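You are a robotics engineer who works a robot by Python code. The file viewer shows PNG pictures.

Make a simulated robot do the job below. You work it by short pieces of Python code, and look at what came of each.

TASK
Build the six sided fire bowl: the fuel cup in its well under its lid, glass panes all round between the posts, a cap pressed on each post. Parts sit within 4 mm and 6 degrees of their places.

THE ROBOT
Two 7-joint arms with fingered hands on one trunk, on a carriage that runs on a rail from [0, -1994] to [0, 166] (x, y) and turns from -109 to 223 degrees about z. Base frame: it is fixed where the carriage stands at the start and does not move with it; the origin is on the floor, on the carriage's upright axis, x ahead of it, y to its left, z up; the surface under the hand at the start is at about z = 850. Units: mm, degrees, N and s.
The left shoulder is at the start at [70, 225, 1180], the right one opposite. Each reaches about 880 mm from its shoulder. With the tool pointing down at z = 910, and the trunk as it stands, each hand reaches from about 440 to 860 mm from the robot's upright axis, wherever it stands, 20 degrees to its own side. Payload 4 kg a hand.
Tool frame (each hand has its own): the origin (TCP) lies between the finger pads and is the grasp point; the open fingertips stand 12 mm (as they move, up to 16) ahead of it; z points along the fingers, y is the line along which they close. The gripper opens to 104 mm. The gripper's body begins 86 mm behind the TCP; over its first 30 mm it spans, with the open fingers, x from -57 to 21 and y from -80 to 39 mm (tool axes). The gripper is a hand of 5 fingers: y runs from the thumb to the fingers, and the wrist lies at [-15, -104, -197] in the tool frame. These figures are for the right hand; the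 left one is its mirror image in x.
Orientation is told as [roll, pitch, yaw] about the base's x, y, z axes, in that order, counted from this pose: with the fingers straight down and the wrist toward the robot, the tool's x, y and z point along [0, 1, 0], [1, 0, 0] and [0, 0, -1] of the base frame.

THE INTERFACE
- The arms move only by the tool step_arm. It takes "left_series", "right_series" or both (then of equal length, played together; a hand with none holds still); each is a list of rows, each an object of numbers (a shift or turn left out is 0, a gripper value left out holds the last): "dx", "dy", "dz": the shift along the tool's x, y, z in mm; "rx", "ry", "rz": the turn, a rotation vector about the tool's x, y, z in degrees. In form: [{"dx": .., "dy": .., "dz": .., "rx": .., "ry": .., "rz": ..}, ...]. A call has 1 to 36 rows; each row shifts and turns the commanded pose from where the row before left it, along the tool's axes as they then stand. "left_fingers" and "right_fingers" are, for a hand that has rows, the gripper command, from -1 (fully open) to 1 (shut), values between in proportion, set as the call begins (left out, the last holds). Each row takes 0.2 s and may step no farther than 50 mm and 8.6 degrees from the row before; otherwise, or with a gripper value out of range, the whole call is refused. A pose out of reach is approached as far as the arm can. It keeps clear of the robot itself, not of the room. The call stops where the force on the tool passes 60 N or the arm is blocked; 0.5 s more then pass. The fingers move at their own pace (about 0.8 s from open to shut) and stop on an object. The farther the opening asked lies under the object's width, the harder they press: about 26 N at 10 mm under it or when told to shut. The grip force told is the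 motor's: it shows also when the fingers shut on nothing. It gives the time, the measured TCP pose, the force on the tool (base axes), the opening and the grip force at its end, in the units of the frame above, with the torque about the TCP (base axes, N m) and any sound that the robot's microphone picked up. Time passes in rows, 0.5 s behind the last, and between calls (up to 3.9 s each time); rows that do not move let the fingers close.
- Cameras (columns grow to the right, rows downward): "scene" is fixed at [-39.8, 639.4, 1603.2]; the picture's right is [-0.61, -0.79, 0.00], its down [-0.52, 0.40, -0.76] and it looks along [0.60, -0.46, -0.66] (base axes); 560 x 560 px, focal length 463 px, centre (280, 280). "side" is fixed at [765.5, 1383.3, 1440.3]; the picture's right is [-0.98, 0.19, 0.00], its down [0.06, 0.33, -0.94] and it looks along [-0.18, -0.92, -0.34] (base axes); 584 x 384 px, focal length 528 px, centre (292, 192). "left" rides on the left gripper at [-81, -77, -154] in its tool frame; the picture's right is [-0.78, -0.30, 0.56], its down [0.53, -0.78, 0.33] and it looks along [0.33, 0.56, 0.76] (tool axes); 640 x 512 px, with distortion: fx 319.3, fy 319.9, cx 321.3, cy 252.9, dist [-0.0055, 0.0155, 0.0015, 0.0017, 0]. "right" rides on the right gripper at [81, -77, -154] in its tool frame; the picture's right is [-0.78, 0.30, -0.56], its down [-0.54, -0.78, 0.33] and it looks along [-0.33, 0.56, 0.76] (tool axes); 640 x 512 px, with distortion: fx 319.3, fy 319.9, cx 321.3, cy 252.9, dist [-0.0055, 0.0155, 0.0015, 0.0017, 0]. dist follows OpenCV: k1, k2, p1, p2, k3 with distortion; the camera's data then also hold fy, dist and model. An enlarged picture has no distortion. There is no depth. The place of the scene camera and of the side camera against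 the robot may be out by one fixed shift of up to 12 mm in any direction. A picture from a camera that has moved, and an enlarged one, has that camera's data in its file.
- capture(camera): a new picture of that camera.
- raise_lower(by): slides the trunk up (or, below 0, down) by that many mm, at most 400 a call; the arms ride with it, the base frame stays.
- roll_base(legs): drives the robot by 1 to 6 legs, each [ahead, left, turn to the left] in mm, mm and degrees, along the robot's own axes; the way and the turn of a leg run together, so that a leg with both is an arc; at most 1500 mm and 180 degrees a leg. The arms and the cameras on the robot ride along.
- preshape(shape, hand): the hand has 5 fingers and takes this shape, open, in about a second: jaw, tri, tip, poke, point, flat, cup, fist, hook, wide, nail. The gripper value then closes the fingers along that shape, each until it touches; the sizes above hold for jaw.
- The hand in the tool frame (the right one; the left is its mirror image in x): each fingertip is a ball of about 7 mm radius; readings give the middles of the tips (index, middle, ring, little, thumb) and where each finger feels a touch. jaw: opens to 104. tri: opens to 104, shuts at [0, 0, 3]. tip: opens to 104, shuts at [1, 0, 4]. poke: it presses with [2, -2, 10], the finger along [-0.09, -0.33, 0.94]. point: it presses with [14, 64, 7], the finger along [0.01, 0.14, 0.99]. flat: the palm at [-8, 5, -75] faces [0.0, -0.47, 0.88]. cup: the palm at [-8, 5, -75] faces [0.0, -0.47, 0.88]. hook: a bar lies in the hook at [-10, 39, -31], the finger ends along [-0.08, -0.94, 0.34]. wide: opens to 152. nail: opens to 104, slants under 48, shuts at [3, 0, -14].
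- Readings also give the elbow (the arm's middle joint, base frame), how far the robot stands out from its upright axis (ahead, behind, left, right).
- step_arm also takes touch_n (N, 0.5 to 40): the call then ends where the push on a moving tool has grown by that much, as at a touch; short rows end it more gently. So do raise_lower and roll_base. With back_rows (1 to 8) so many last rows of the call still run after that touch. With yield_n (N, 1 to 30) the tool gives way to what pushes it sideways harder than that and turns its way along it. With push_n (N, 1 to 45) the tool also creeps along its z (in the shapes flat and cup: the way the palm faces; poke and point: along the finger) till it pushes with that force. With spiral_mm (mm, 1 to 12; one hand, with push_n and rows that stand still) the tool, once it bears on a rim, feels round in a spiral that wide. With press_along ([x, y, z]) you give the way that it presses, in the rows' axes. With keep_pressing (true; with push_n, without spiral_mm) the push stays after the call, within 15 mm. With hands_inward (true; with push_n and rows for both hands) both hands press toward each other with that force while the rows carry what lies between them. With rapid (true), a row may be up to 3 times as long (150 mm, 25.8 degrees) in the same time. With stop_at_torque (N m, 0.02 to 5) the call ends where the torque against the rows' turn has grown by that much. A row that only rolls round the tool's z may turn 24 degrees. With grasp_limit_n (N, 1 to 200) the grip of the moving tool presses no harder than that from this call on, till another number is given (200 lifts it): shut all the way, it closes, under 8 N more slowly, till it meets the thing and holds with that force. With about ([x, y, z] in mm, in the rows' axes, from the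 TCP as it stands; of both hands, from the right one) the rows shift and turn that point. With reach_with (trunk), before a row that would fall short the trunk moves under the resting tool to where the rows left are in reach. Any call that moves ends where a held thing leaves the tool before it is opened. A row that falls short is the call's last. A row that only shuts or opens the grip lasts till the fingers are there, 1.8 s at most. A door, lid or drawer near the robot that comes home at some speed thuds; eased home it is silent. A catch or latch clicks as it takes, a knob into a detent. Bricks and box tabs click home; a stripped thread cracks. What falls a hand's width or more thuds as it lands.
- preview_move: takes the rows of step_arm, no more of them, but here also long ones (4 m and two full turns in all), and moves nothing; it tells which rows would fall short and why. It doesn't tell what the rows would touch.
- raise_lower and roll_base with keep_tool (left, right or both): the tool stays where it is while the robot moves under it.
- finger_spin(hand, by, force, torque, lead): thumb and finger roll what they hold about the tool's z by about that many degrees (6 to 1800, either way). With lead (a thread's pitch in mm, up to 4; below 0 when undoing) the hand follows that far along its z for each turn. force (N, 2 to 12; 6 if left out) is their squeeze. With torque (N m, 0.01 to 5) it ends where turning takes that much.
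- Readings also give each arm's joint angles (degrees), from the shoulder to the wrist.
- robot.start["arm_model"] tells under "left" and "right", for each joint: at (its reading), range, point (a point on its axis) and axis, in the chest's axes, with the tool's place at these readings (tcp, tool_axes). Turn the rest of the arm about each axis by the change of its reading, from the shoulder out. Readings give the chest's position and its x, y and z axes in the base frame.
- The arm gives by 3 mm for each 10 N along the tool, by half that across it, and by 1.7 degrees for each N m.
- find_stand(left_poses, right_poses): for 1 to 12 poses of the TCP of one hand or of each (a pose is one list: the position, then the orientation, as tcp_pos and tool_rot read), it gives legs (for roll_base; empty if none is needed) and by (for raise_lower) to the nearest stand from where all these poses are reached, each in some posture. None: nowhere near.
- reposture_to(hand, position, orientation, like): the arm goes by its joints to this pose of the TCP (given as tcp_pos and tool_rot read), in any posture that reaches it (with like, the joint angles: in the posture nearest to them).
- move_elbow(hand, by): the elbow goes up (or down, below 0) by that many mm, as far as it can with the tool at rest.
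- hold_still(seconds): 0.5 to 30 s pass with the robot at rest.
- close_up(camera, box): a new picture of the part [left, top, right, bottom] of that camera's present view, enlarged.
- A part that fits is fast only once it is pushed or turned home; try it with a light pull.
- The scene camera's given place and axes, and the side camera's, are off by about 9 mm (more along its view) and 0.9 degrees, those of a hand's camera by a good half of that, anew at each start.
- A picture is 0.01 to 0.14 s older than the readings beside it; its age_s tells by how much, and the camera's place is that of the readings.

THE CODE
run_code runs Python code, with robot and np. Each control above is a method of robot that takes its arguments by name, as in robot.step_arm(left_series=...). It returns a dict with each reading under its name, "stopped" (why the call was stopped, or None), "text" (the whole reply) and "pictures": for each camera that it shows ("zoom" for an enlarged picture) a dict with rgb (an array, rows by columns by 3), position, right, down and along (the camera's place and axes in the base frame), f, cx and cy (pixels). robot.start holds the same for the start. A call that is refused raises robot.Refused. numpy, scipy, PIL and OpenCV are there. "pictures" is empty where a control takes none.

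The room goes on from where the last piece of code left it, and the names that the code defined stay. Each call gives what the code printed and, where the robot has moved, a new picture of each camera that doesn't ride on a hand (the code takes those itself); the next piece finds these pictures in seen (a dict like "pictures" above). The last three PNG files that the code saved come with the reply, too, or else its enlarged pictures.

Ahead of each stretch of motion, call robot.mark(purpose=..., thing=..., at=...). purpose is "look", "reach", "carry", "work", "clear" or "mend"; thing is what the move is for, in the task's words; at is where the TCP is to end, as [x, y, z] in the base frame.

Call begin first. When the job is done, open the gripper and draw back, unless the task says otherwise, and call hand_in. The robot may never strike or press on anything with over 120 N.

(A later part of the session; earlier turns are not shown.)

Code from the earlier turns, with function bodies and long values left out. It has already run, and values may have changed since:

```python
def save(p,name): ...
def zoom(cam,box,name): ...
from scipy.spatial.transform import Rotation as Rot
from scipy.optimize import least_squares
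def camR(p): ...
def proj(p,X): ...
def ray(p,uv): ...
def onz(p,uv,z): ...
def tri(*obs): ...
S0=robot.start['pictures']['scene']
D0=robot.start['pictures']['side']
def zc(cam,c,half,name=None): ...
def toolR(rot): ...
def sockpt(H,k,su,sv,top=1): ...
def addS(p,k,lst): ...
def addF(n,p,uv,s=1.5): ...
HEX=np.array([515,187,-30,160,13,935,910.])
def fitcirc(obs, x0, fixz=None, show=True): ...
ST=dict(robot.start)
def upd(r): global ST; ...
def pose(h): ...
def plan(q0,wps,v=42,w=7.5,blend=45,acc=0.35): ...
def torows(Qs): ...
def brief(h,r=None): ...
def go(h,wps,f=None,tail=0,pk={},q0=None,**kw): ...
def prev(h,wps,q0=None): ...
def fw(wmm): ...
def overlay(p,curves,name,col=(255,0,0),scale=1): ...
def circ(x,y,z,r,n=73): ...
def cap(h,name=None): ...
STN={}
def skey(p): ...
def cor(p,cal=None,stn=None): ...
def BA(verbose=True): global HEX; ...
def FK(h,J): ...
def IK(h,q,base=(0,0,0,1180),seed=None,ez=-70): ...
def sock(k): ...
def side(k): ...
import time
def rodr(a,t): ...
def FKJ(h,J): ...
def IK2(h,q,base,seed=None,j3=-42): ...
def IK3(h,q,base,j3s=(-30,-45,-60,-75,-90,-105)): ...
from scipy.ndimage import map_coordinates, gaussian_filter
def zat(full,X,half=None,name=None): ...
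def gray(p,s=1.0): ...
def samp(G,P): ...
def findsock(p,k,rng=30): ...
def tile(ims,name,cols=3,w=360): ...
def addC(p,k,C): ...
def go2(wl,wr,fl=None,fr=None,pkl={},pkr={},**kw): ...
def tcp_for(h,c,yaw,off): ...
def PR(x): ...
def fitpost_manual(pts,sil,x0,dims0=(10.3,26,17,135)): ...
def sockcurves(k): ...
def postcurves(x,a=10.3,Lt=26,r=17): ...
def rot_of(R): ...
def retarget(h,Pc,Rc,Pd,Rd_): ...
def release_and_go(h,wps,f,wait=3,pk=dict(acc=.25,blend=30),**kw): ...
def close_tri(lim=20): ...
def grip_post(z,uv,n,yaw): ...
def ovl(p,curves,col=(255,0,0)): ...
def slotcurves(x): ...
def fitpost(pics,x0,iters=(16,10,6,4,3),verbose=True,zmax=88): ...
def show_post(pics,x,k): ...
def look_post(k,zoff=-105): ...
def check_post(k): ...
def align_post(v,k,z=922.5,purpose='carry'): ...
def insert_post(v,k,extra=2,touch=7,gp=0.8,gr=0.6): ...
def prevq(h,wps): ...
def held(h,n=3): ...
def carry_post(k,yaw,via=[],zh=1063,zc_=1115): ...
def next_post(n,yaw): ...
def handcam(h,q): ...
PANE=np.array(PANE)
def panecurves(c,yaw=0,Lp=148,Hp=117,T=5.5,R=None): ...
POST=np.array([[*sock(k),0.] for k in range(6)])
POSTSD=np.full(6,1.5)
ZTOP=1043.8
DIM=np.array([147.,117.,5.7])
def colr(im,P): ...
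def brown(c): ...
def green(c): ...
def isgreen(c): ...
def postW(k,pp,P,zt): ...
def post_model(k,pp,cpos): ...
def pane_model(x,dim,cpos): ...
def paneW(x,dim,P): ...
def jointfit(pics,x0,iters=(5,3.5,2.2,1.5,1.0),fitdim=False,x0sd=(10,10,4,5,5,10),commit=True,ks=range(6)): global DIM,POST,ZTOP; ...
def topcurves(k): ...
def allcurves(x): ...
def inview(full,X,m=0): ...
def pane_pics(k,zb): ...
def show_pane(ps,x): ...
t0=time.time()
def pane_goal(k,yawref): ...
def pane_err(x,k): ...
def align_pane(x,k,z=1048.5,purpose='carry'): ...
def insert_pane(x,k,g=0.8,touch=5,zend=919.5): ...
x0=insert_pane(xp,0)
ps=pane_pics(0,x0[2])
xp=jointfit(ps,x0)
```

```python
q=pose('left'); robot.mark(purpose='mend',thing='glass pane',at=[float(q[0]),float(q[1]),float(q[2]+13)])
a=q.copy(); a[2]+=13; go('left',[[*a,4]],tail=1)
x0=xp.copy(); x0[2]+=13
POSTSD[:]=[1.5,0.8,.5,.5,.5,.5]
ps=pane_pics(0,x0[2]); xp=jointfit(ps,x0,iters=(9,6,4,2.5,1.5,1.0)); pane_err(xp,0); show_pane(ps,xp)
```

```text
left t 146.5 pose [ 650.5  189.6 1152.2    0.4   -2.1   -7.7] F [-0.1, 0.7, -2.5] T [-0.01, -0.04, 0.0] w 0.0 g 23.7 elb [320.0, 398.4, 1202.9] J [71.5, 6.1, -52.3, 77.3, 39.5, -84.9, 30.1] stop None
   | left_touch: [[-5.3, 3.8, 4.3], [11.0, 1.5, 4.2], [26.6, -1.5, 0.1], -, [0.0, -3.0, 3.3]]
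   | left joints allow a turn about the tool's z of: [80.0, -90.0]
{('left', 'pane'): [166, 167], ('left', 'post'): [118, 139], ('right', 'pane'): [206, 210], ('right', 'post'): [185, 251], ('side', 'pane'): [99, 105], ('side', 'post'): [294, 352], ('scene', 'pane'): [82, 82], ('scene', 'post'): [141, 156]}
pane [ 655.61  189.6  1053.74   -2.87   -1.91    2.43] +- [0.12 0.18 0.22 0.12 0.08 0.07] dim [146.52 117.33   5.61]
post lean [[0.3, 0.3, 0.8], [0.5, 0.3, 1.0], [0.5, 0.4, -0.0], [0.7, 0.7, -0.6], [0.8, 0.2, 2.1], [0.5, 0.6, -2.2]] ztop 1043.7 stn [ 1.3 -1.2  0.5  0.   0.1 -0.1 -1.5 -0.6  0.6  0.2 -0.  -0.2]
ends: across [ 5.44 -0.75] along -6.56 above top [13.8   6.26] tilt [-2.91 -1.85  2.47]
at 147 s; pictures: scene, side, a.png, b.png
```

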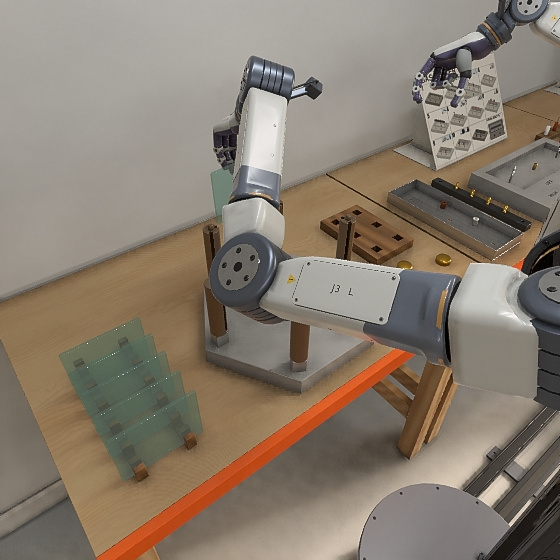

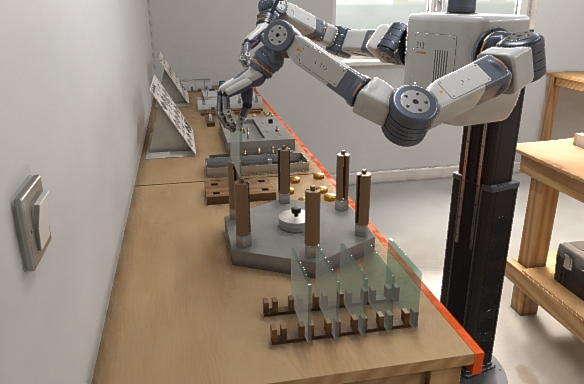

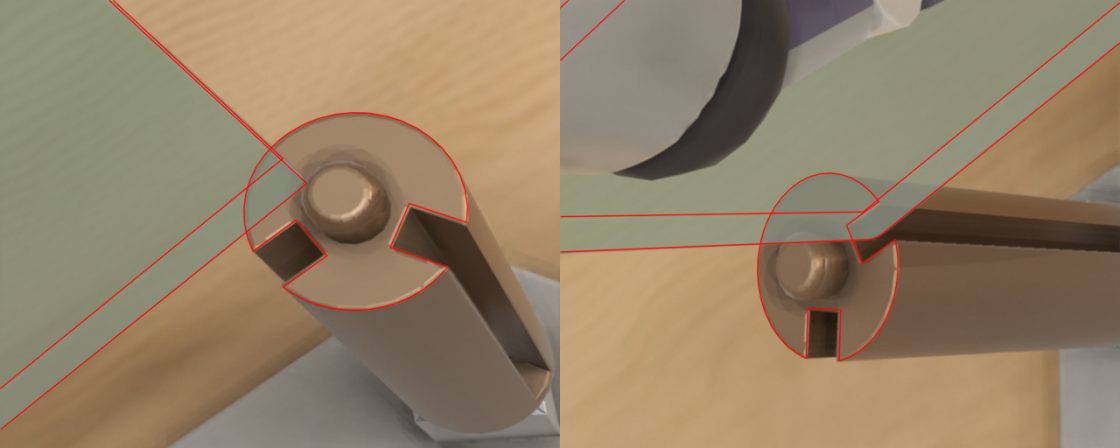

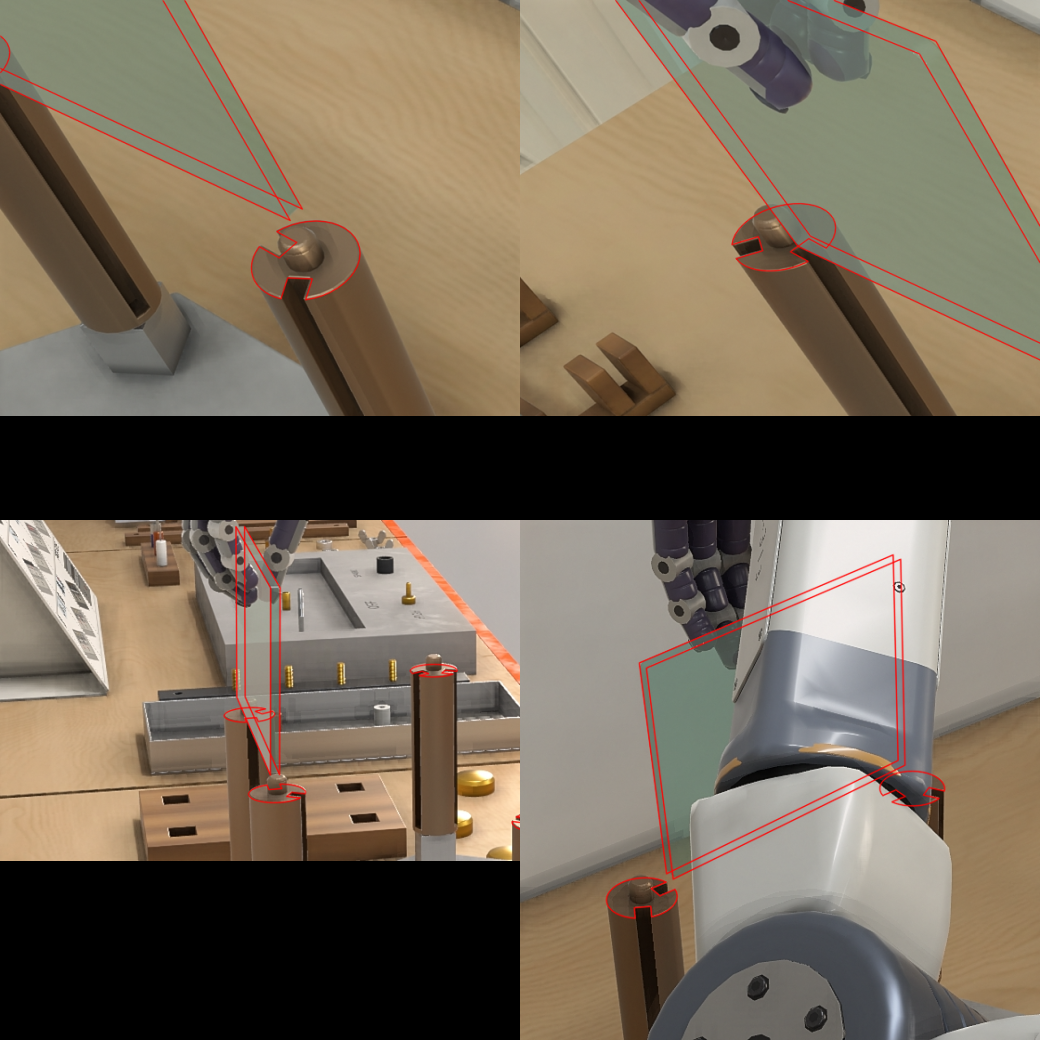

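```python
POSTSD[:]=0.6
def align_pane(x,k,z=1047.,purpose='carry',g=1.0):
    c,yaw=pane_goal(k,x[5]); R=PR(x); Rg=rodr([0,0,1],np.radians(yaw)); Rd_=Rot.from_rotvec(g*Rot.from_matrix(Rg@R.T).as_rotvec()).as_matrix()@R
    a=retarget('left',x[:3],R,np.r_[x[:2]+g*(c-x[:2]),z],Rd_); print('to',a); q=pose('left')
    robot.mark(purpose=purpose,thing='glass pane',at=[float(a[0]),float(a[1]),float(a[2]-z+922)])
    m=a.copy(); m[2]=a[2]+min(10,max(0,x[2]-z)*0.7)
    go('left',[[*m,3.5],[*a,2.5]] if m[2]>a[2]+1 else [[*a,1]],tail=2,pk=dict(blend=3,w=2,acc=.2)); return np.r_[c,z,0,0,yaw]
def relook(k,x0,show=True,**kw):
    global ps,xp
    ps=pane_pics(k,x0[2]); xp=jointfit(ps,x0,**kw); E=pane_err(xp,k)
    if show: cv=allcurves(xp); tile([ovl(p,cv) for p in ps[:2]],'a.png',cols=2,w=500)
    return E
x0=align_pane(xp,0,purpose='mend'); E=relook(0,x0)
```

```text
to [ 651.23  191.31 1145.45    2.99    0.17  -10.21]
left t 148.7 pose [ 652.1  190.1 1145.3    2.8    0.2  -10. ] F [-0.1, 0.9, -2.5] T [-0.05, 0.0, 0.01] w 0.0 g 23.6 elb [324.1, 393.4, 1207.6] J [72.5, 5.4, -53.3, 74.9, 40.5, -85.6, 26.6] stop None
   | left_mean force: [-0.23, 0.11, -2.29]
   | left_touch: [[-4.6, 3.3, 5.0], [11.2, 2.1, 4.1], [26.3, -1.2, 0.2], -, [1.0, -2.9, 2.9]]
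   | right_mean force: [0.18, -0.42, 0.31]
   | left joints allow a turn about the tool's z of: [80.0, -90.0]
{('left', 'pane'): [160, 161], ('left', 'post'): [120, 142], ('right', 'pane'): [217, 218], ('right', 'post'): [187, 247], ('side', 'pane'): [125, 128], ('side', 'post'): [299, 360], ('scene', 'pane'): [86, 86], ('scene', 'post'): [138, 153]}
pane [ 653.51  195.69 1048.26   -0.32   -0.24   -0.69] +- [0.11 0.18 0.22 0.12 0.08 0.07] dim [146.52 117.33   5.61]
post lean [[0.2, 0.4, 0.6], [0.4, 0.3, 0.9], [0.5, 0.5, -0.0], [0.6, 0.7, -0.6], [0.7, 0.1, 2.1], [0.4, 0.6, -2.3]] ztop 1043.8 stn [ 1.4 -1.   1.   0.1  0.1 -0.  -1.5 -0.3  0.6  0.2 -0.  -0.2]
ends: across [-0.46  1.12] along -0.53 above top [4.88 4.06] tilt [-0.32 -0.24 -0.62]
at 149 s; pictures: scene, side, a.png
```

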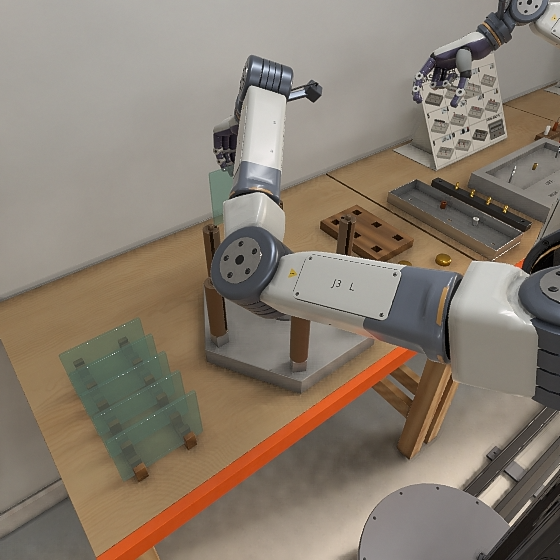

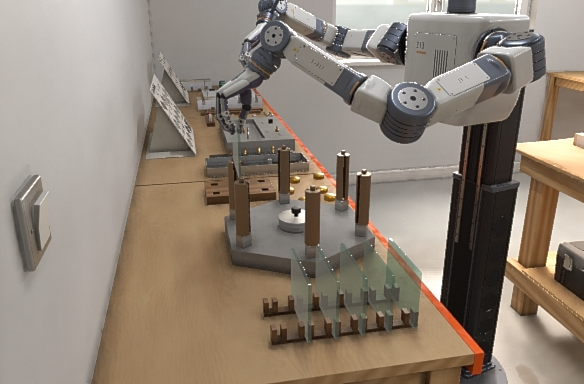

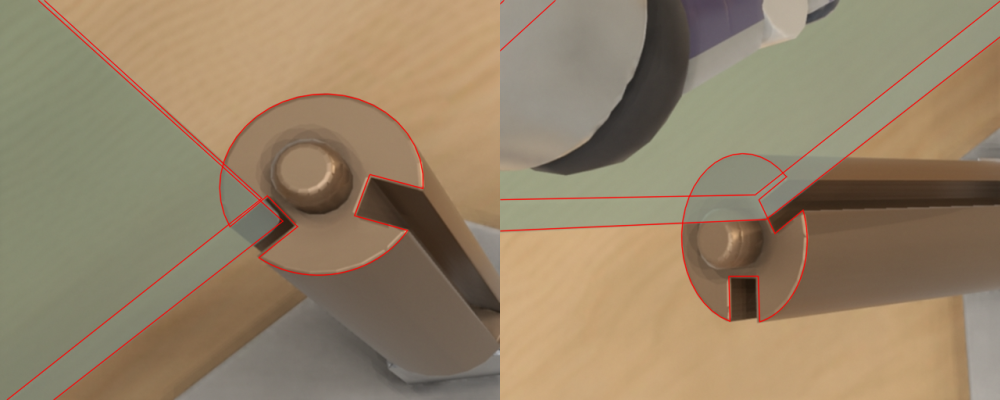

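```python
def trim(x,k,gap=1.5,g=0.9,touch=None,purpose='carry'):
    c,yaw=pane_goal(k,x[5]); R=PR(x); Rd_=rodr([0,0,1],np.radians(g*(yaw-x[5])))@R; z=ZTOP+gap
    a=retarget('left',x[:3],R,np.r_[x[:2]+g*(c-x[:2]),z],Rd_); q=pose('left'); print('delta',a-q)
    robot.mark(purpose=purpose,thing='glass pane',at=[float(a[0]),float(a[1]),float(a[2]-z+922)])
    m=a.copy(); m[2]=q[2]+min(0,(a[2]-q[2]))*0.25 if a[2]<q[2] else a[2]; m[2]=max(m[2],q[2]-0.7); n=max(1,int(np.ceil(abs(a[2]-m[2])/1.2)))
    Qs=[q,(q+m)/2,m]+[m+(a-m)*(i+1)/n for i in range(n)]
    r=upd(robot.step_arm(left_series=torows(np.array(Qs)),**({'touch_n':touch} if touch else {}))); brief('left',r); return np.r_[c,x[2]+pose('left')[2]-q[2],x[3],x[4],yaw]
x0=trim(xp,0); E=relook(0,x0)
```

```text
delta [-0.25  0.46 -2.97  0.    0.    0.56]
left t 149.9 pose [ 652.   190.5 1140.2    2.8    0.3  -10. ] F [-0.1, -0.4, -3.0] T [-0.04, 0.01, 0.01] w 0.0 g 24.4 elb [320.1, 393.7, 1203.1] J [72.0, 5.5, -53.4, 75.0, 40.3, -85.3, 26.7] stop None
   | left_touch: [[-5.5, 3.8, 3.8], [10.5, 1.5, 4.0], [25.8, -1.2, -0.3], -, [0.7, -3.0, 3.2]]
   | left joints allow a turn about the tool's z of: [80.0, -80.0]
{('left', 'pane'): [158, 158], ('left', 'post'): [116, 137], ('right', 'pane'): [214, 217], ('right', 'post'): [185, 243], ('side', 'pane'): [105, 108], ('side', 'post'): [302, 359], ('scene', 'pane'): [85, 86], ('scene', 'post'): [141, 154]}
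pane [ 652.69  196.37 1043.56   -0.31   -0.19   -0.68] +- [0.12 0.18 0.22 0.12 0.08 0.07] dim [146.52 117.33   5.61]
post lean [[0.2, 0.4, 0.5], [0.5, 0.2, 1.0], [0.5, 0.5, -0.0], [0.6, 0.7, -0.7], [0.8, 0.1, 2.2], [0.5, 0.5, -2.4]] ztop 1043.8 stn [ 1.   0.1  1.1 -0.   0.1 -0.1 -1.5 -0.4  0.5  0.2 -0.  -0.2]
ends: across [-1.3   0.16] along 0.19 above top [ 0.18 -0.6 ] tilt [-0.31 -0.19 -0.57]
at 150 s; pictures: scene, side, a.png
```

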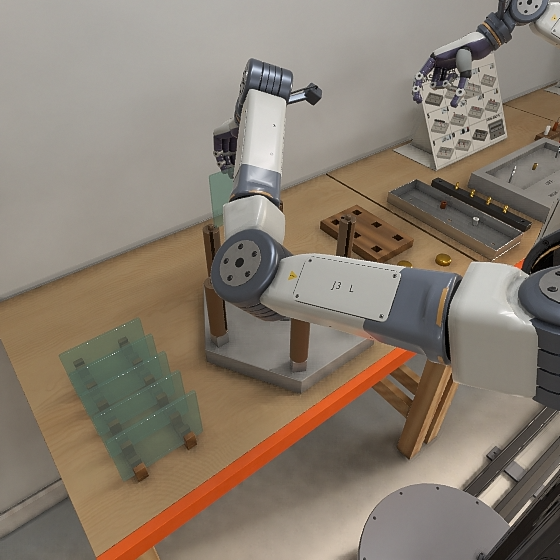

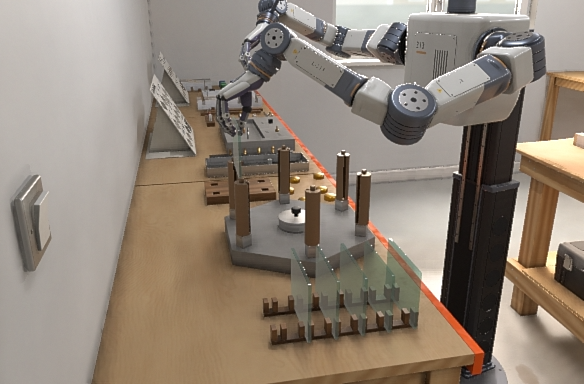

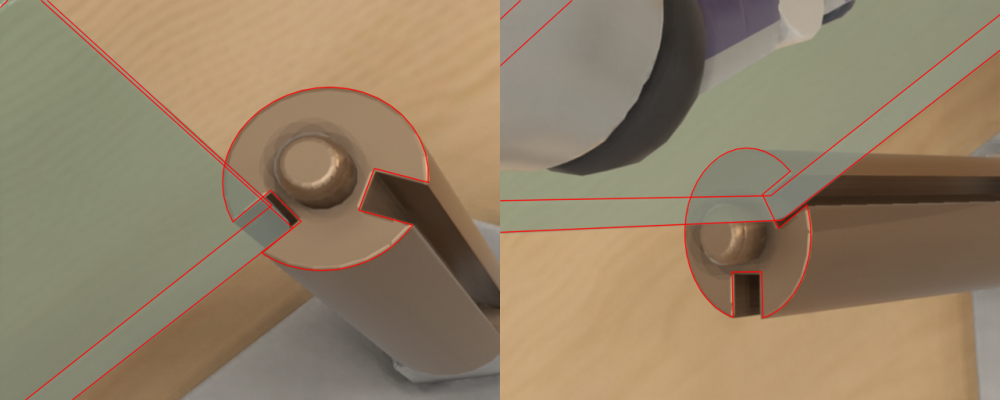

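```python
def enter(x,k,across=0,along=0,dyaw=0,depth=12,touch=1.8):
    c,yaw=pane_goal(k,x[5]); Rg=rodr([0,0,1],np.radians(yaw)); q=pose('left'); R=PR(x)
    a=retarget('left',x[:3],R,x[:3]+Rg@[across,along,0],rodr([0,0,1],np.radians(dyaw))@R); dz=x[2]-ZTOP+depth
    robot.mark(purpose='carry',thing='glass pane',at=[float(a[0]),float(a[1]),float(a[2]-x[2]+922)])
    Qs=[q,a]+([a] if abs(across)+abs(along)+abs(dyaw)>0.3 else []); n=int(np.ceil(dz/1.5)); Qs+=[a-[0,0,dz*(i+1)/n,0,0,0] for i in range(n)]
    r=upd(robot.step_arm(left_series=torows(np.array(Qs)),touch_n=touch)); brief('left',r); return np.r_[c,x[2]+pose('left')[2]-q[2],x[3],x[4],yaw]
x0=enter(xp,0,across=0.8,dyaw=0.1); E=relook(0,x0)
```

```text
left t 152.2 pose [ 653.1  190.5 1131.     2.8    0.1   -9.4] F [0.8, -1.2, -2.5] T [0.01, 0.02, -0.03] w 0.0 g 23.9 elb [322.6, 393.9, 1200.5] J [71.0, 5.4, -53.8, 74.8, 39.4, -84.4, 27.2] stop None
   | left_touch: [[-4.0, 3.8, 4.2], [10.3, 2.0, 4.3], [26.0, -1.0, 0.0], -, [0.9, -3.6, 4.2]]
   | left joints allow a turn about the tool's z of: [80.0, -80.0]
{('left', 'pane'): [147, 150], ('left', 'post'): [116, 133], ('right', 'pane'): [205, 207], ('right', 'post'): [173, 230], ('side', 'pane'): [113, 113], ('side', 'post'): [297, 354], ('scene', 'pane'): [84, 84], ('scene', 'post'): [144, 159]}
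pane [ 653.78  196.12 1032.8    -0.49    0.15   -0.82] +- [0.12 0.19 0.21 0.13 0.08 0.07] dim [146.52 117.33   5.61]
post lean [[0.2, 0.4, 0.6], [1.5, 0.7, 1.2], [0.5, 0.4, -0.0], [0.6, 0.8, -0.7], [0.8, 0.1, 2.3], [0.5, 0.5, -2.4]] ztop 1043.9 stn [ 0.8 -1.2  1.   0.1  0.2 -0.1 -1.4 -0.3  0.5  0.2  0.  -0.2]
ends: across [-0.38  0.46] along -0.31 above top [-10.42 -11.69] tilt [-0.5   0.15 -0.33]
at 152 s; pictures: scene, side, a.png
```

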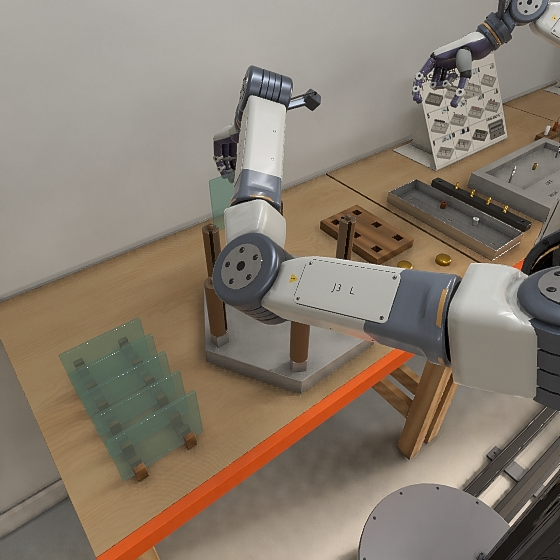

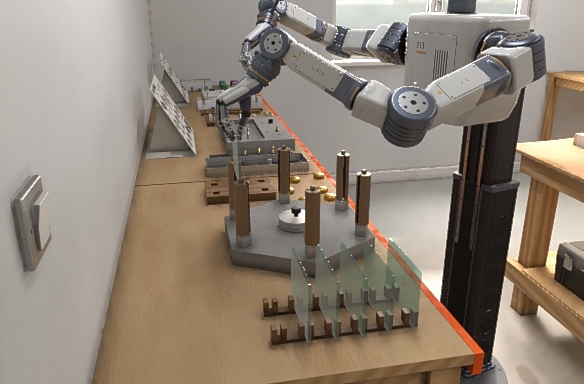

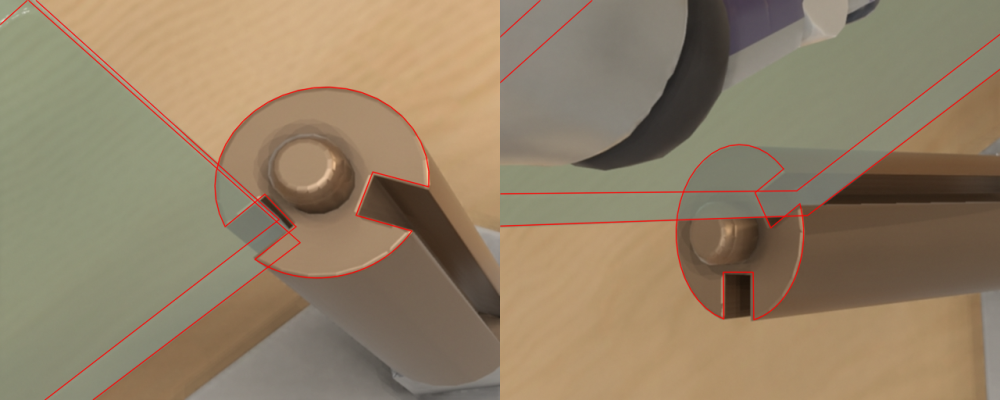

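```python
def slide(x,k,zend=919.5,touch=5):
    c=side(k)+0.4; yaw=HEX[2]+30+60*k; yaw=x[5]+((yaw-x[5]+90)%180-90); R=PR(x); Rg=rodr([0,0,1],np.radians(yaw)); Rd_=Rot.from_rotvec(0.8*Rot.from_matrix(Rg@R.T).as_rotvec()).as_matrix()@R
    b=retarget('left',x[:3],R,np.r_[x[:2]+0.8*(c-x[:2]),zend],Rd_); q=pose('left'); m=b.copy(); m[2]=q[2]-35
    robot.mark(purpose='carry',thing='glass pane',at=[float(b[0]),float(b[1]),float(b[2]+2)])
    n=int(np.ceil((m[2]-b[2])/5)); Qs=[q+(m-q)*f for f in(0,.06,.17,.3,.44,.58,.72,.86,1)]+[m+(b-m)*(i+1)/n for i in range(n)]
    r=upd(robot.step_arm(left_series=torows(np.array(Qs)),touch_n=touch)); brief('left',r); return np.r_[c,x[2]+pose('left')[2]-q[2],0,0,yaw]
x0=slide(xp,0); E=relook(0,x0); show_pane(ps,xp)
```

```text
left t 157.7 pose [ 654.   189.8 1021.6    3.4    0.2   -9. ] F [0.8, -0.8, -2.1] T [0.01, 0.01, 0.01] w 0.0 g 24.0 elb [296.0, 393.8, 1147.6] J [61.9, 6.5, -58.8, 73.5, 33.4, -74.4, 29.1] stop stopped in row 24 (left hand): the force on the tool changed by as much as was asked; the commanded pose now lies on the row's line, as far along as the tool got
   | left_touch: [[-4.8, 3.7, 3.9], [11.3, 0.5, 4.0], [26.1, -0.9, 0.4], -, [0.9, -2.7, 3.9]]
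   | left joints allow a turn about the tool's z of: [80.0, -80.0]
   | stopped in row 24 (left hand): the force on the tool changed by as much as was asked; the commanded pose now lies on the row's line, as far along as the tool got
{('left', 'pane'): [86, 87], ('left', 'post'): [69, 76], ('right', 'pane'): [108, 111], ('right', 'post'): [158, 192], ('side', 'pane'): [54, 54], ('side', 'post'): [285, 336], ('scene', 'pane'): [37, 38], ('scene', 'post'): [177, 208]}
pane [653.19 191.29 924.6    0.15   0.01  -0.33] +- [0.26 0.62 0.23 0.29 0.13 0.2 ] dim [146.52 117.33   5.61]
post lean [[0.6, 0.5, 0.6], [0.8, 0.2, 1.4], [0.6, 0.5, -0.1], [0.6, 0.8, -0.7], [0.6, 0.3, 1.7], [0.4, 0.6, -2.6]] ztop 1043.7 stn [ 1.6 -1.3  1.   0.   0.2 -0.1  0.2  0.7 -0.   0.  -0.  -0.3]
ends: across [-0.69 -0.06] along -4.91 above top [-119.3  -118.91] tilt [ 0.15  0.01 -0.25]
at 158 s; pictures: scene, side, a.png, b.png
```

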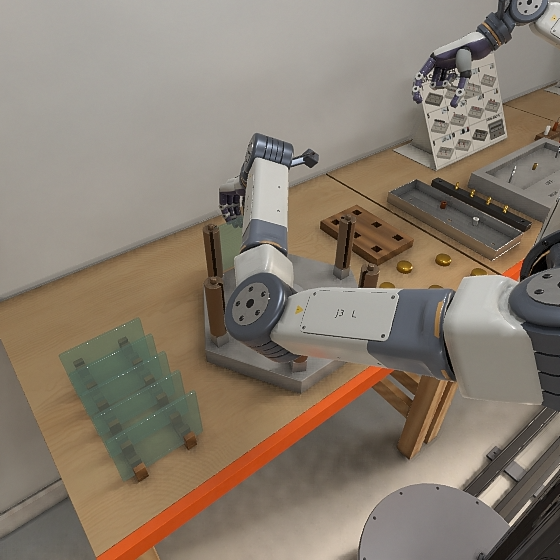

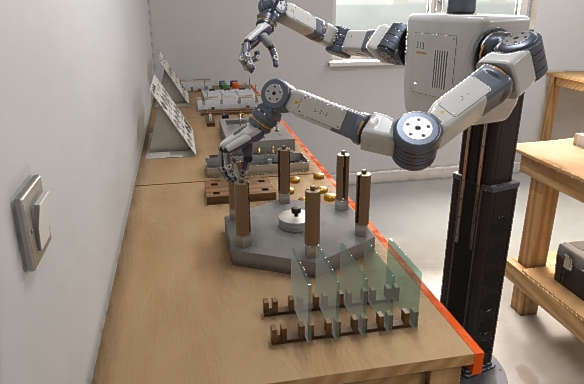

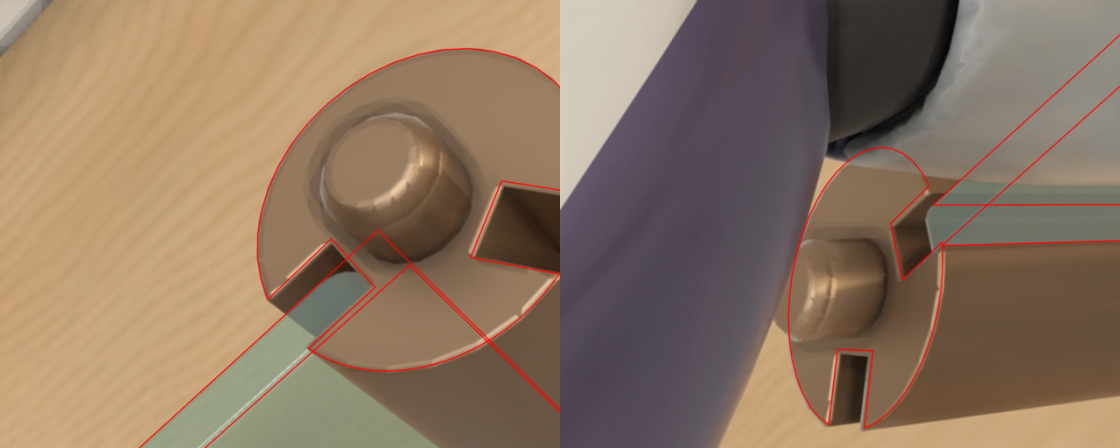

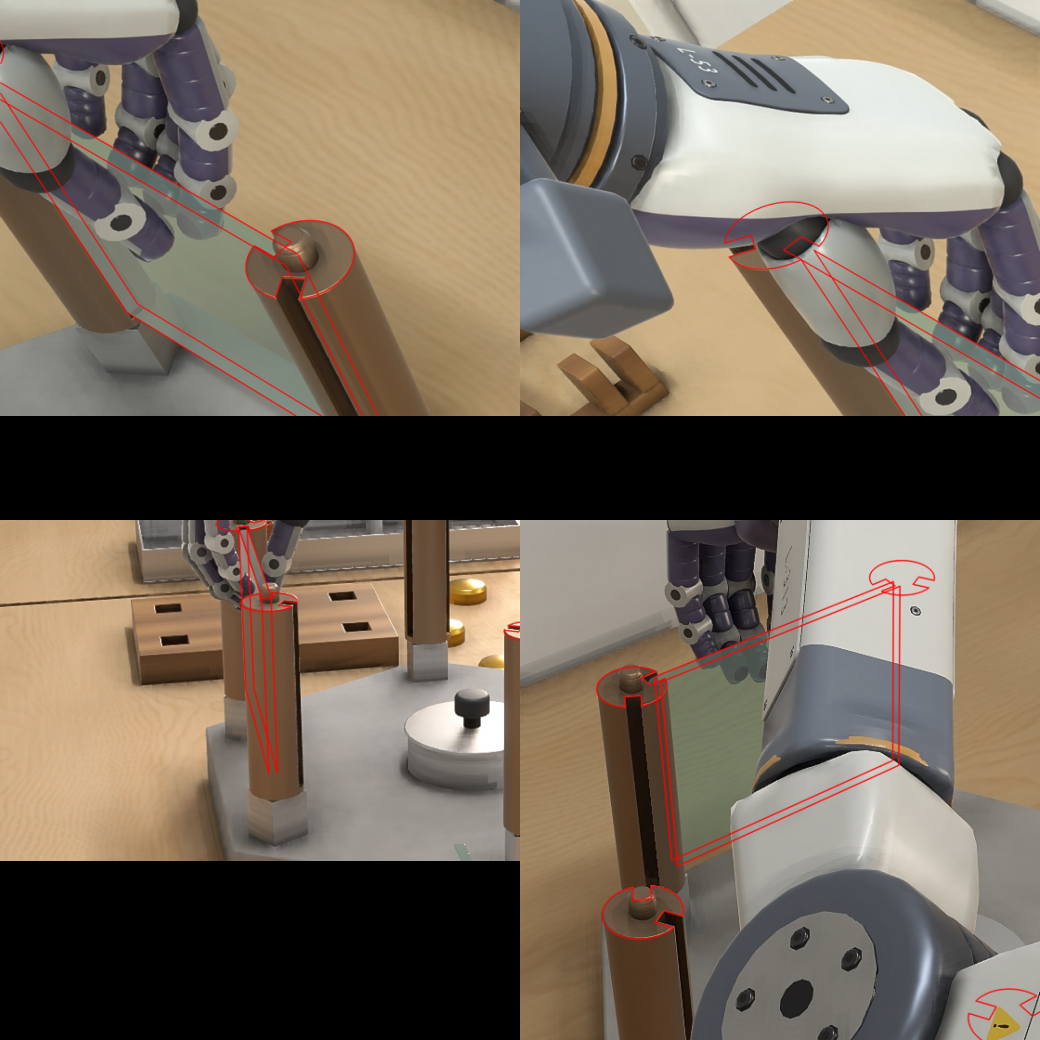

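```python
GP,GY=-1.8,-7.5
def next_pane(i,zup=1105,via=[]):
    q=pose('left'); g=PANE[i][:2]+[-0.3,-4.5]
    robot.mark(purpose='reach',thing='glass pane',at=[float(g[0]),float(g[1]),952])
    wps=[[q[0],q[1],zup,q[3]*.5,q[4],q[5],24]]+via+[[*g,1085,0,GP,GY,42],[*g,952,0,GP,GY,17]]
    if not prevq('left',wps): return False
    release_and_go('left',wps,fw(33),wait=2)
    Lx=cap('left'); z=zc('left',(400,290),130); d=zat(D0,[g[0],556,960],60); cs=panecurves([*PANE[i][:2],857.5],Lp=146.5)
    tile([ovl(z,cs),ovl(d,cs)],'a.png',cols=2,w=500); return True
next_pane(1)
```

```text
['every row is in reach']
left t 163.8 pose [576.3 551.8 951.3   0.2  -2.   -7.6] F [0.3, -0.4, -0.2] T [0.0, -0.01, -0.03] w 33.3 g 0.0 elb [147.8, 546.6, 1123.8] J [45.6, 40.4, -36.7, 70.3, 60.2, -57.5, -12.3] stop None
   | left joints allow a turn about the tool's z of: [50.0, -140.0]
at 164 s; pictures: scene, side, a.png
```

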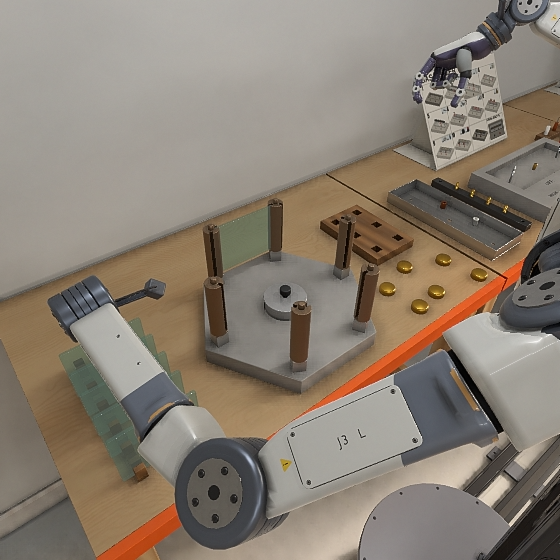

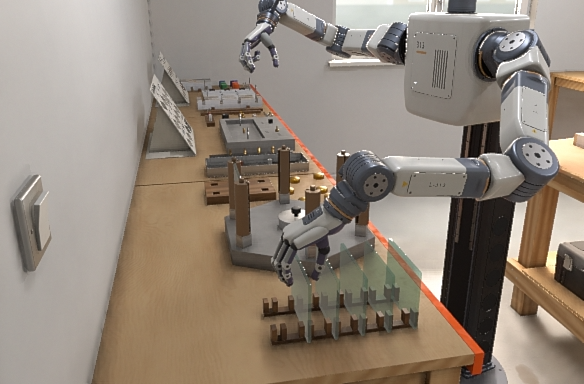

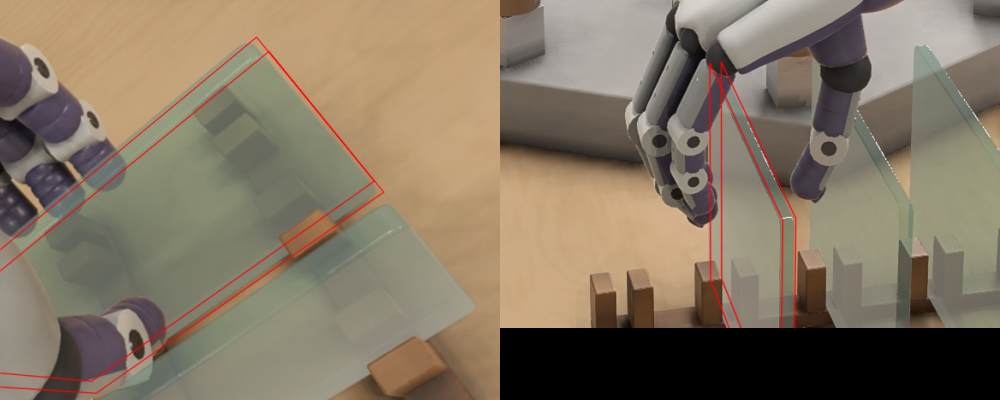

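```python
def grip_pane(i,dx=0.):
    q=pose('left'); a=q.copy(); a[0]+=dx
    rows=torows(np.array([q,a]))+[{'dx':0}]*6
    r=upd(robot.step_arm(left_series=rows,left_fingers=1,grasp_limit_n=26)); brief('left',r)
def carry_pane(i,k,dyaw,zb=1060,via=[],zt=1185):
    q=pose('left'); off=np.r_[PANE[i][:2],857.5]-(q[:3]+[1.2,-0.6,0]); o2=rodr([0,0,1],np.radians(dyaw))@off; t=side(k)+0.4-o2[:2]-[1.2,-0.6]; y=GY+dyaw
    wps=[[q[0],q[1],990,0,GP,GY,10],[q[0],q[1],zt,0,GP,GY,30]]+via+[[*t,zt,0,GP,y,36],[*t,zb-off[2],0,GP,y,9]]
    if not prevq('left',wps+[[*t,922-off[2],0,GP,y]]): return None
    robot.mark(purpose='carry',thing='glass pane',at=[float(t[0]),float(t[1]),float(923-off[2])])
    rows=[{'dx':0}]*2+torows(plan(q,wps,acc=.18,blend=50))+[{'dx':0}]*2; assert len(rows)<=36,len(rows)
    r=upd(robot.step_arm(left_series=rows)); brief('left',r)
    return np.r_[side(k),zb,0,0,dyaw]
grip_pane(1,1.0)
if held('left'):
    x0=carry_pane(1,5,-60)
    if x0 is not None: E=relook(5,x0,iters=(9,6,4,2.5,1.5,1.0)); show_pane(ps,xp)
```

```text
left t 165.7 pose [578.7 551.4 953.2   0.2  -2.   -7.6] F [0.0, 0.3, 0.1] T [0.05, -0.03, -0.07] w 1.2 g 26.2 elb [153.7, 547.2, 1123.6] J [45.8, 40.2, -36.8, 70.0, 60.2, -57.6, -12.5] stop None
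   | left_mean force: [-0.03, -0.08, -0.05]
   | left_touch: [[-7.8, 3.5, 3.7], [10.2, 1.1, 4.3], [27.7, -0.6, 1.1], -, [0.6, -4.0, 3.2]]
   | right_mean force: [0.06, -0.16, 0.14]
   | left joints allow a turn about the tool's z of: [50.0, -130.0]
['every row is in reach']
left t 172.2 pose [ 577.9   71.3 1156.    -0.2   -1.6  -67.1] F [-1.0, 0.2, -3.2] T [0.0, 0.01, 0.03] w 0.2 g 26.3 elb [328.0, 360.0, 1206.6] J [71.6, -0.4, -50.8, 72.9, 72.0, -83.0, -21.0] stop None
   | left_mean force: [-0.27, 0.06, -2.45]
   | left_touch: [[-4.1, 5.2, 3.7], [10.8, 0.5, 4.1], [25.3, -4.8, -2.5], -, [2.6, -3.8, 2.8]]
   | right_mean force: [0.24, -0.1, 0.12]
   | left joints allow a turn about the tool's z of: [50.0, -140.0]
{('left', 'pane'): [151, 155], ('left', 'post'): [86, 111], ('right', 'pane'): [166, 166], ('right', 'post'): [172, 208], ('side', 'pane'): [295, 300], ('side', 'post'): [302, 327], ('scene', 'pane'): [110, 111], ('scene', 'post'): [131, 149]}
pane [ 586.2    75.22 1060.23    0.84   -1.11  -47.78] +- [0.1  0.17 0.11 0.1  0.08 0.07] dim [146.52 117.33   5.61]
post lean [[0.4, 0.5, 1.1], [1.0, 0.0, 1.5], [0.7, 0.5, -0.1], [0.6, 0.7, -0.9], [0.4, 0.0, 2.1], [0.5, 0.3, -1.4]] ztop 1043.8 stn [ 0.9 -1.2  1.7  0.1 -0.  -0.1 -0.6 -0.8  0.8  0.1  0.  -0.2]
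ends: across [ 15.13 -15.76] along 5.35 above top [14.65 18.19] tilt [ 1.39  0.02 12.18]
at 172 s; pictures: scene, side, a.png, b.png
```

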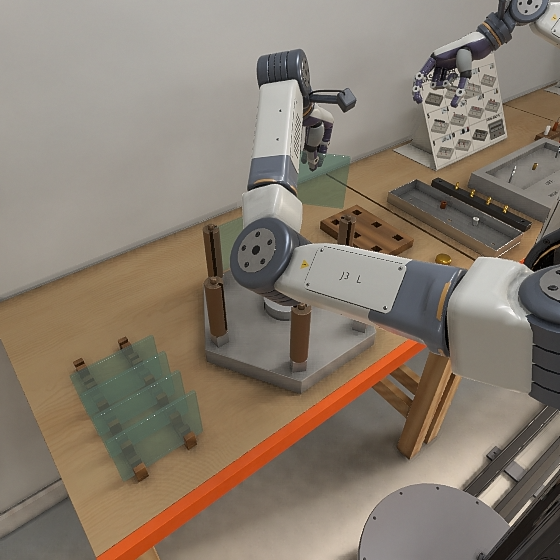

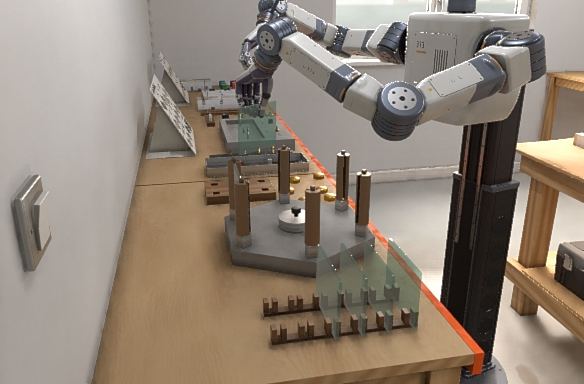

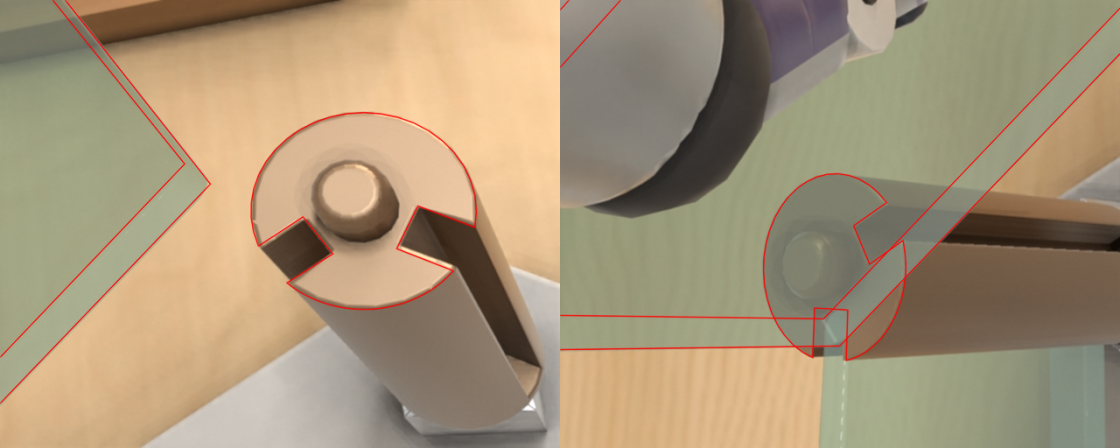

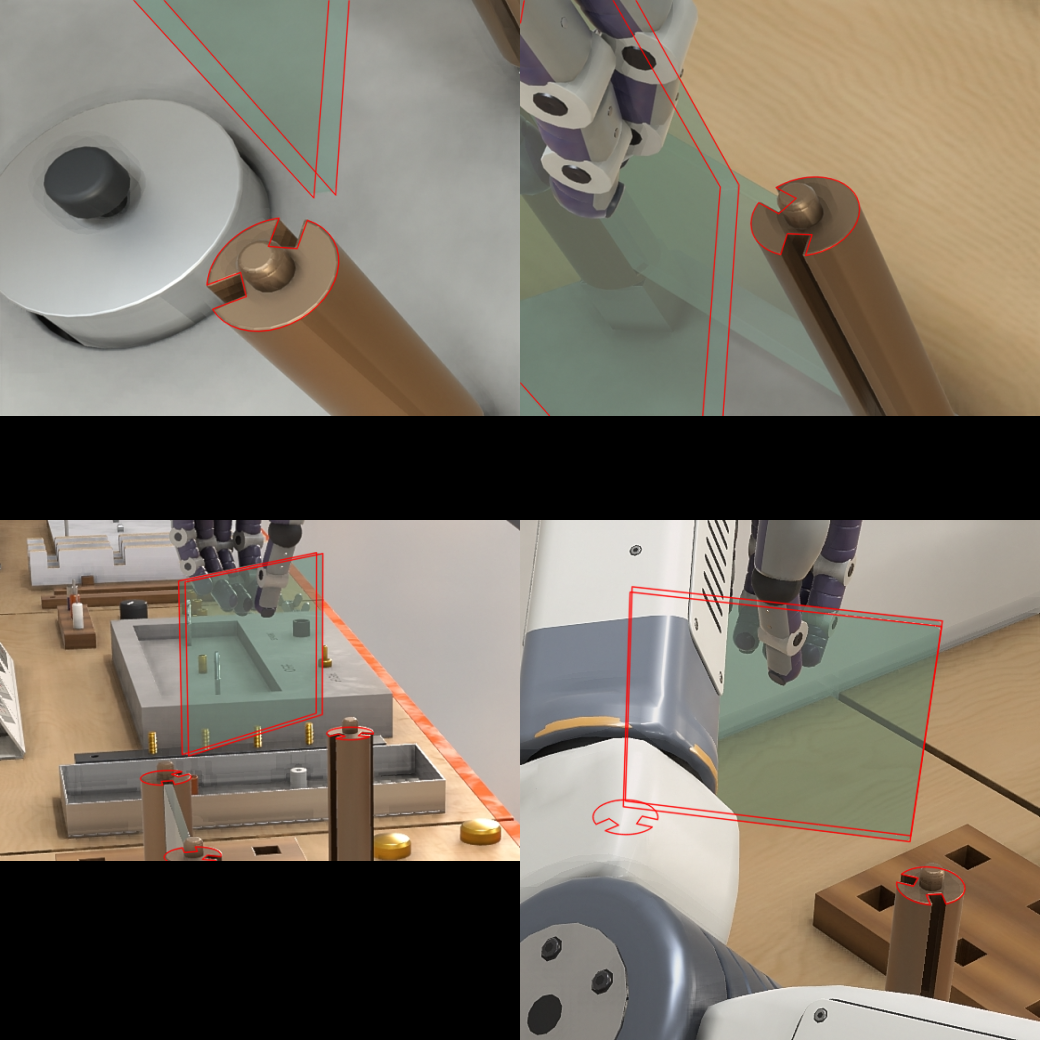

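```python
def align_pane(x,k,z=1048.,purpose='carry',g=1.0):
    c,yaw=pane_goal(k,x[5]); R=PR(x); Rg=rodr([0,0,1],np.radians(yaw)); Rd_=Rot.from_rotvec(g*Rot.from_matrix(Rg@R.T).as_rotvec()).as_matrix()@R
    a=retarget('left',x[:3],R,np.r_[x[:2]+g*(c-x[:2]),z],Rd_); print('to',a); q=pose('left')
    robot.mark(purpose=purpose,thing='glass pane',at=[float(a[0]),float(a[1]),float(a[2]-z+923)])
    m=a.copy(); m[2]=a[2]+max(0,x[2]-z)*0.85
    go('left',[[*m,4],[*a,3]],tail=1,pk=dict(blend=2,w=3,acc=.25)); return np.r_[c,z,0,0,yaw]
x0=align_pane(xp,5); E=relook(5,x0)
```

```text
to [ 574.9    71.17 1143.96   -1.55   -1.94  -79.23]
left t 174.9 pose [ 574.3   70.9 1142.9   -1.4   -2.3  -79.2] F [0.6, 0.0, -2.3] T [-0.01, 0.02, 0.02] w 0.2 g 26.2 elb [335.0, 359.8, 1214.7] J [73.9, -0.4, -53.9, 66.5, 83.1, -83.3, -35.1] stop None
   | left_touch: [[-10.4, 2.3, 2.8], [10.9, -0.3, 4.6], [25.5, -2.1, -0.5], -, [2.2, -5.4, 3.1]]
   | left joints allow a turn about the tool's z of: [40.0, -150.0]
{('left', 'pane'): [113, 115], ('left', 'post'): [110, 147], ('right', 'pane'): [200, 202], ('right', 'post'): [148, 180], ('side', 'pane'): [307, 312], ('side', 'post'): [290, 321], ('scene', 'pane'): [134, 140], ('scene', 'post'): [124, 141]}
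pane [ 577.15   66.15 1047.9    -4.36    1.33  -72.27] +- [0.1  0.17 0.11 0.1  0.08 0.09] dim [146.51 117.33   5.61]
post lean [[0.5, 0.5, 1.0], [0.8, 0.2, 1.6], [0.7, 0.6, -0.1], [0.6, 0.7, -0.9], [0.6, 0.1, 2.1], [0.6, 0.4, -0.8]] ztop 1043.9 stn [ 0.2 -1.5  1.4 -0.  -0.1  0.  -0.9 -0.6  0.9  0.1  0.  -0.3]
ends: across [-12.57  18.65] along -7.11 above top [7.36 0.73] tilt [ -2.99  -3.46 -12.23]
at 175 s; pictures: scene, side, a.png
```

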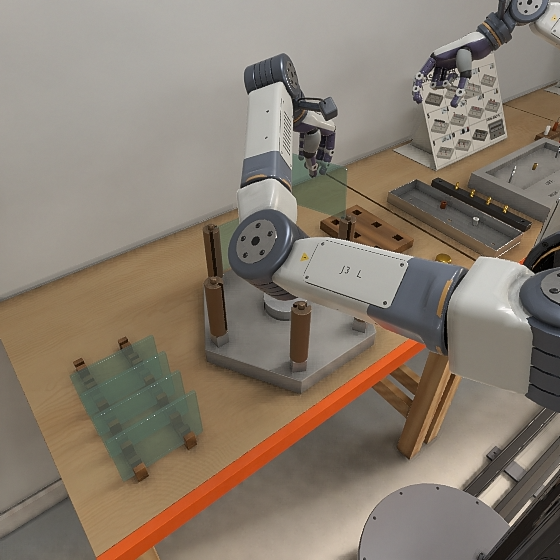

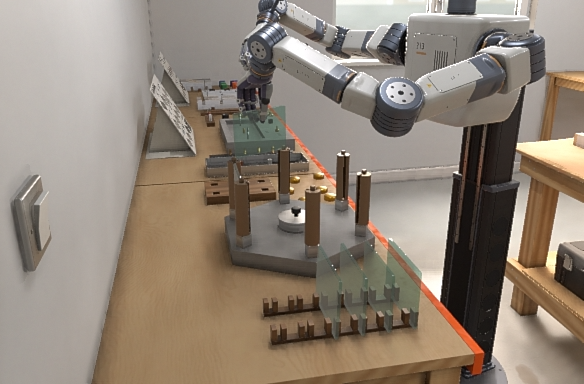

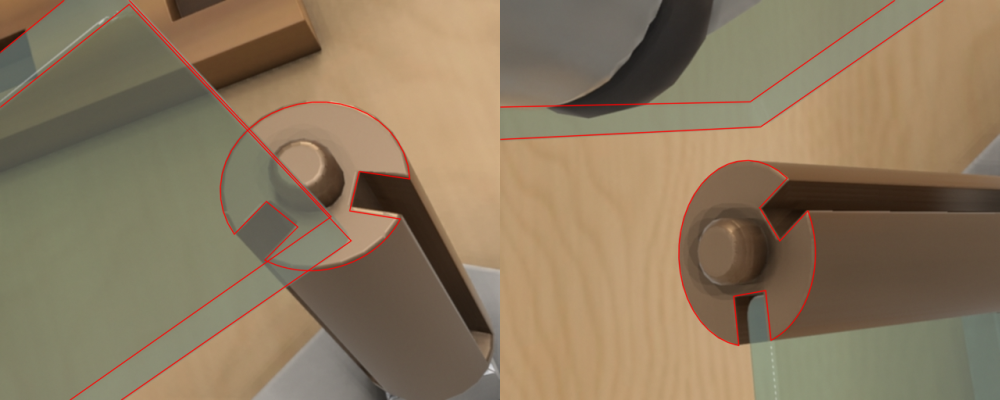

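```python
print(ST['left_fingertips']); x1=xp.copy()
r=upd(robot.hold_still(seconds=1.0)); brief('left',r); print(ST['left_fingertips'])
E=relook(5,xp); print(xp-x1)
z=zat(cap('right'),pose('left')[:3]+[0,0,10],60,'b.png'); z=zat(D0,pose('left')[:3]+[0,0,10],49,'c.png')
```

```text
[[-9.1, 6.2, 3.1], [11.8, 4.9, 4.3], [26.7, 2.1, -2.0], [42.7, 3.3, -11.5], [1.1, -9.5, 2.8]]
left t 175.9 pose [ 574.4   71.1 1143.    -1.4   -2.3  -79.2] F [0.1, -0.6, -2.9] T [-0.01, 0.01, 0.03] w 0.2 g 25.5 elb [335.0, 359.8, 1214.7] J [74.0, -0.4, -53.9, 66.5, 83.1, -83.3, -35.1] stop None
   | left_mean force: [-0.23, 0.17, -2.53]
   | left_touch: [[-7.5, 4.3, 3.4], [11.1, 0.3, 3.7], [25.9, -3.1, -2.2], -, [2.5, -4.2, 3.1]]
   | right_mean force: [-0.06, -0.1, -0.21]
[[-6.2, 8.2, 3.7], [11.7, 5.0, 4.3], [26.9, 0.7, -2.0], [42.7, 3.3, -11.5], [1.4, -9.0, 2.8]]
{('left', 'pane'): [151, 154], ('left', 'post'): [112, 139], ('right', 'pane'): [190, 192], ('right', 'post'): [149, 182], ('side', 'pane'): [307, 319], ('side', 'post'): [290, 321], ('scene', 'pane'): [139, 139], ('scene', 'post'): [125, 142]}
pane [ 581.33   69.05 1048.17   -2.55   -0.58  -66.34] +- [0.1  0.17 0.11 0.1  0.08 0.08] dim [146.51 117.33   5.61]
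post lean [[0.5, 0.7, 0.6], [0.8, 0.1, 1.7], [0.7, 0.6, -0.1], [0.6, 0.6, -1.0], [0.6, -0.0, 2.1], [0.6, 0.5, -0.3]] ztop 1043.9 stn [ 0.4 -1.2  1.5 -0.1 -0.1  0.  -0.7 -0.7  1.   0.1  0.  -0.2]
ends: across [-5.47 10.95] along -2.19 above top [4.92 3.68] tilt [-0.63 -2.54 -6.42]
[ 4.18  2.9   0.27  1.81 -1.91  5.93]
at 176 s; pictures: scene, side, a.png, b.png, c.png
```

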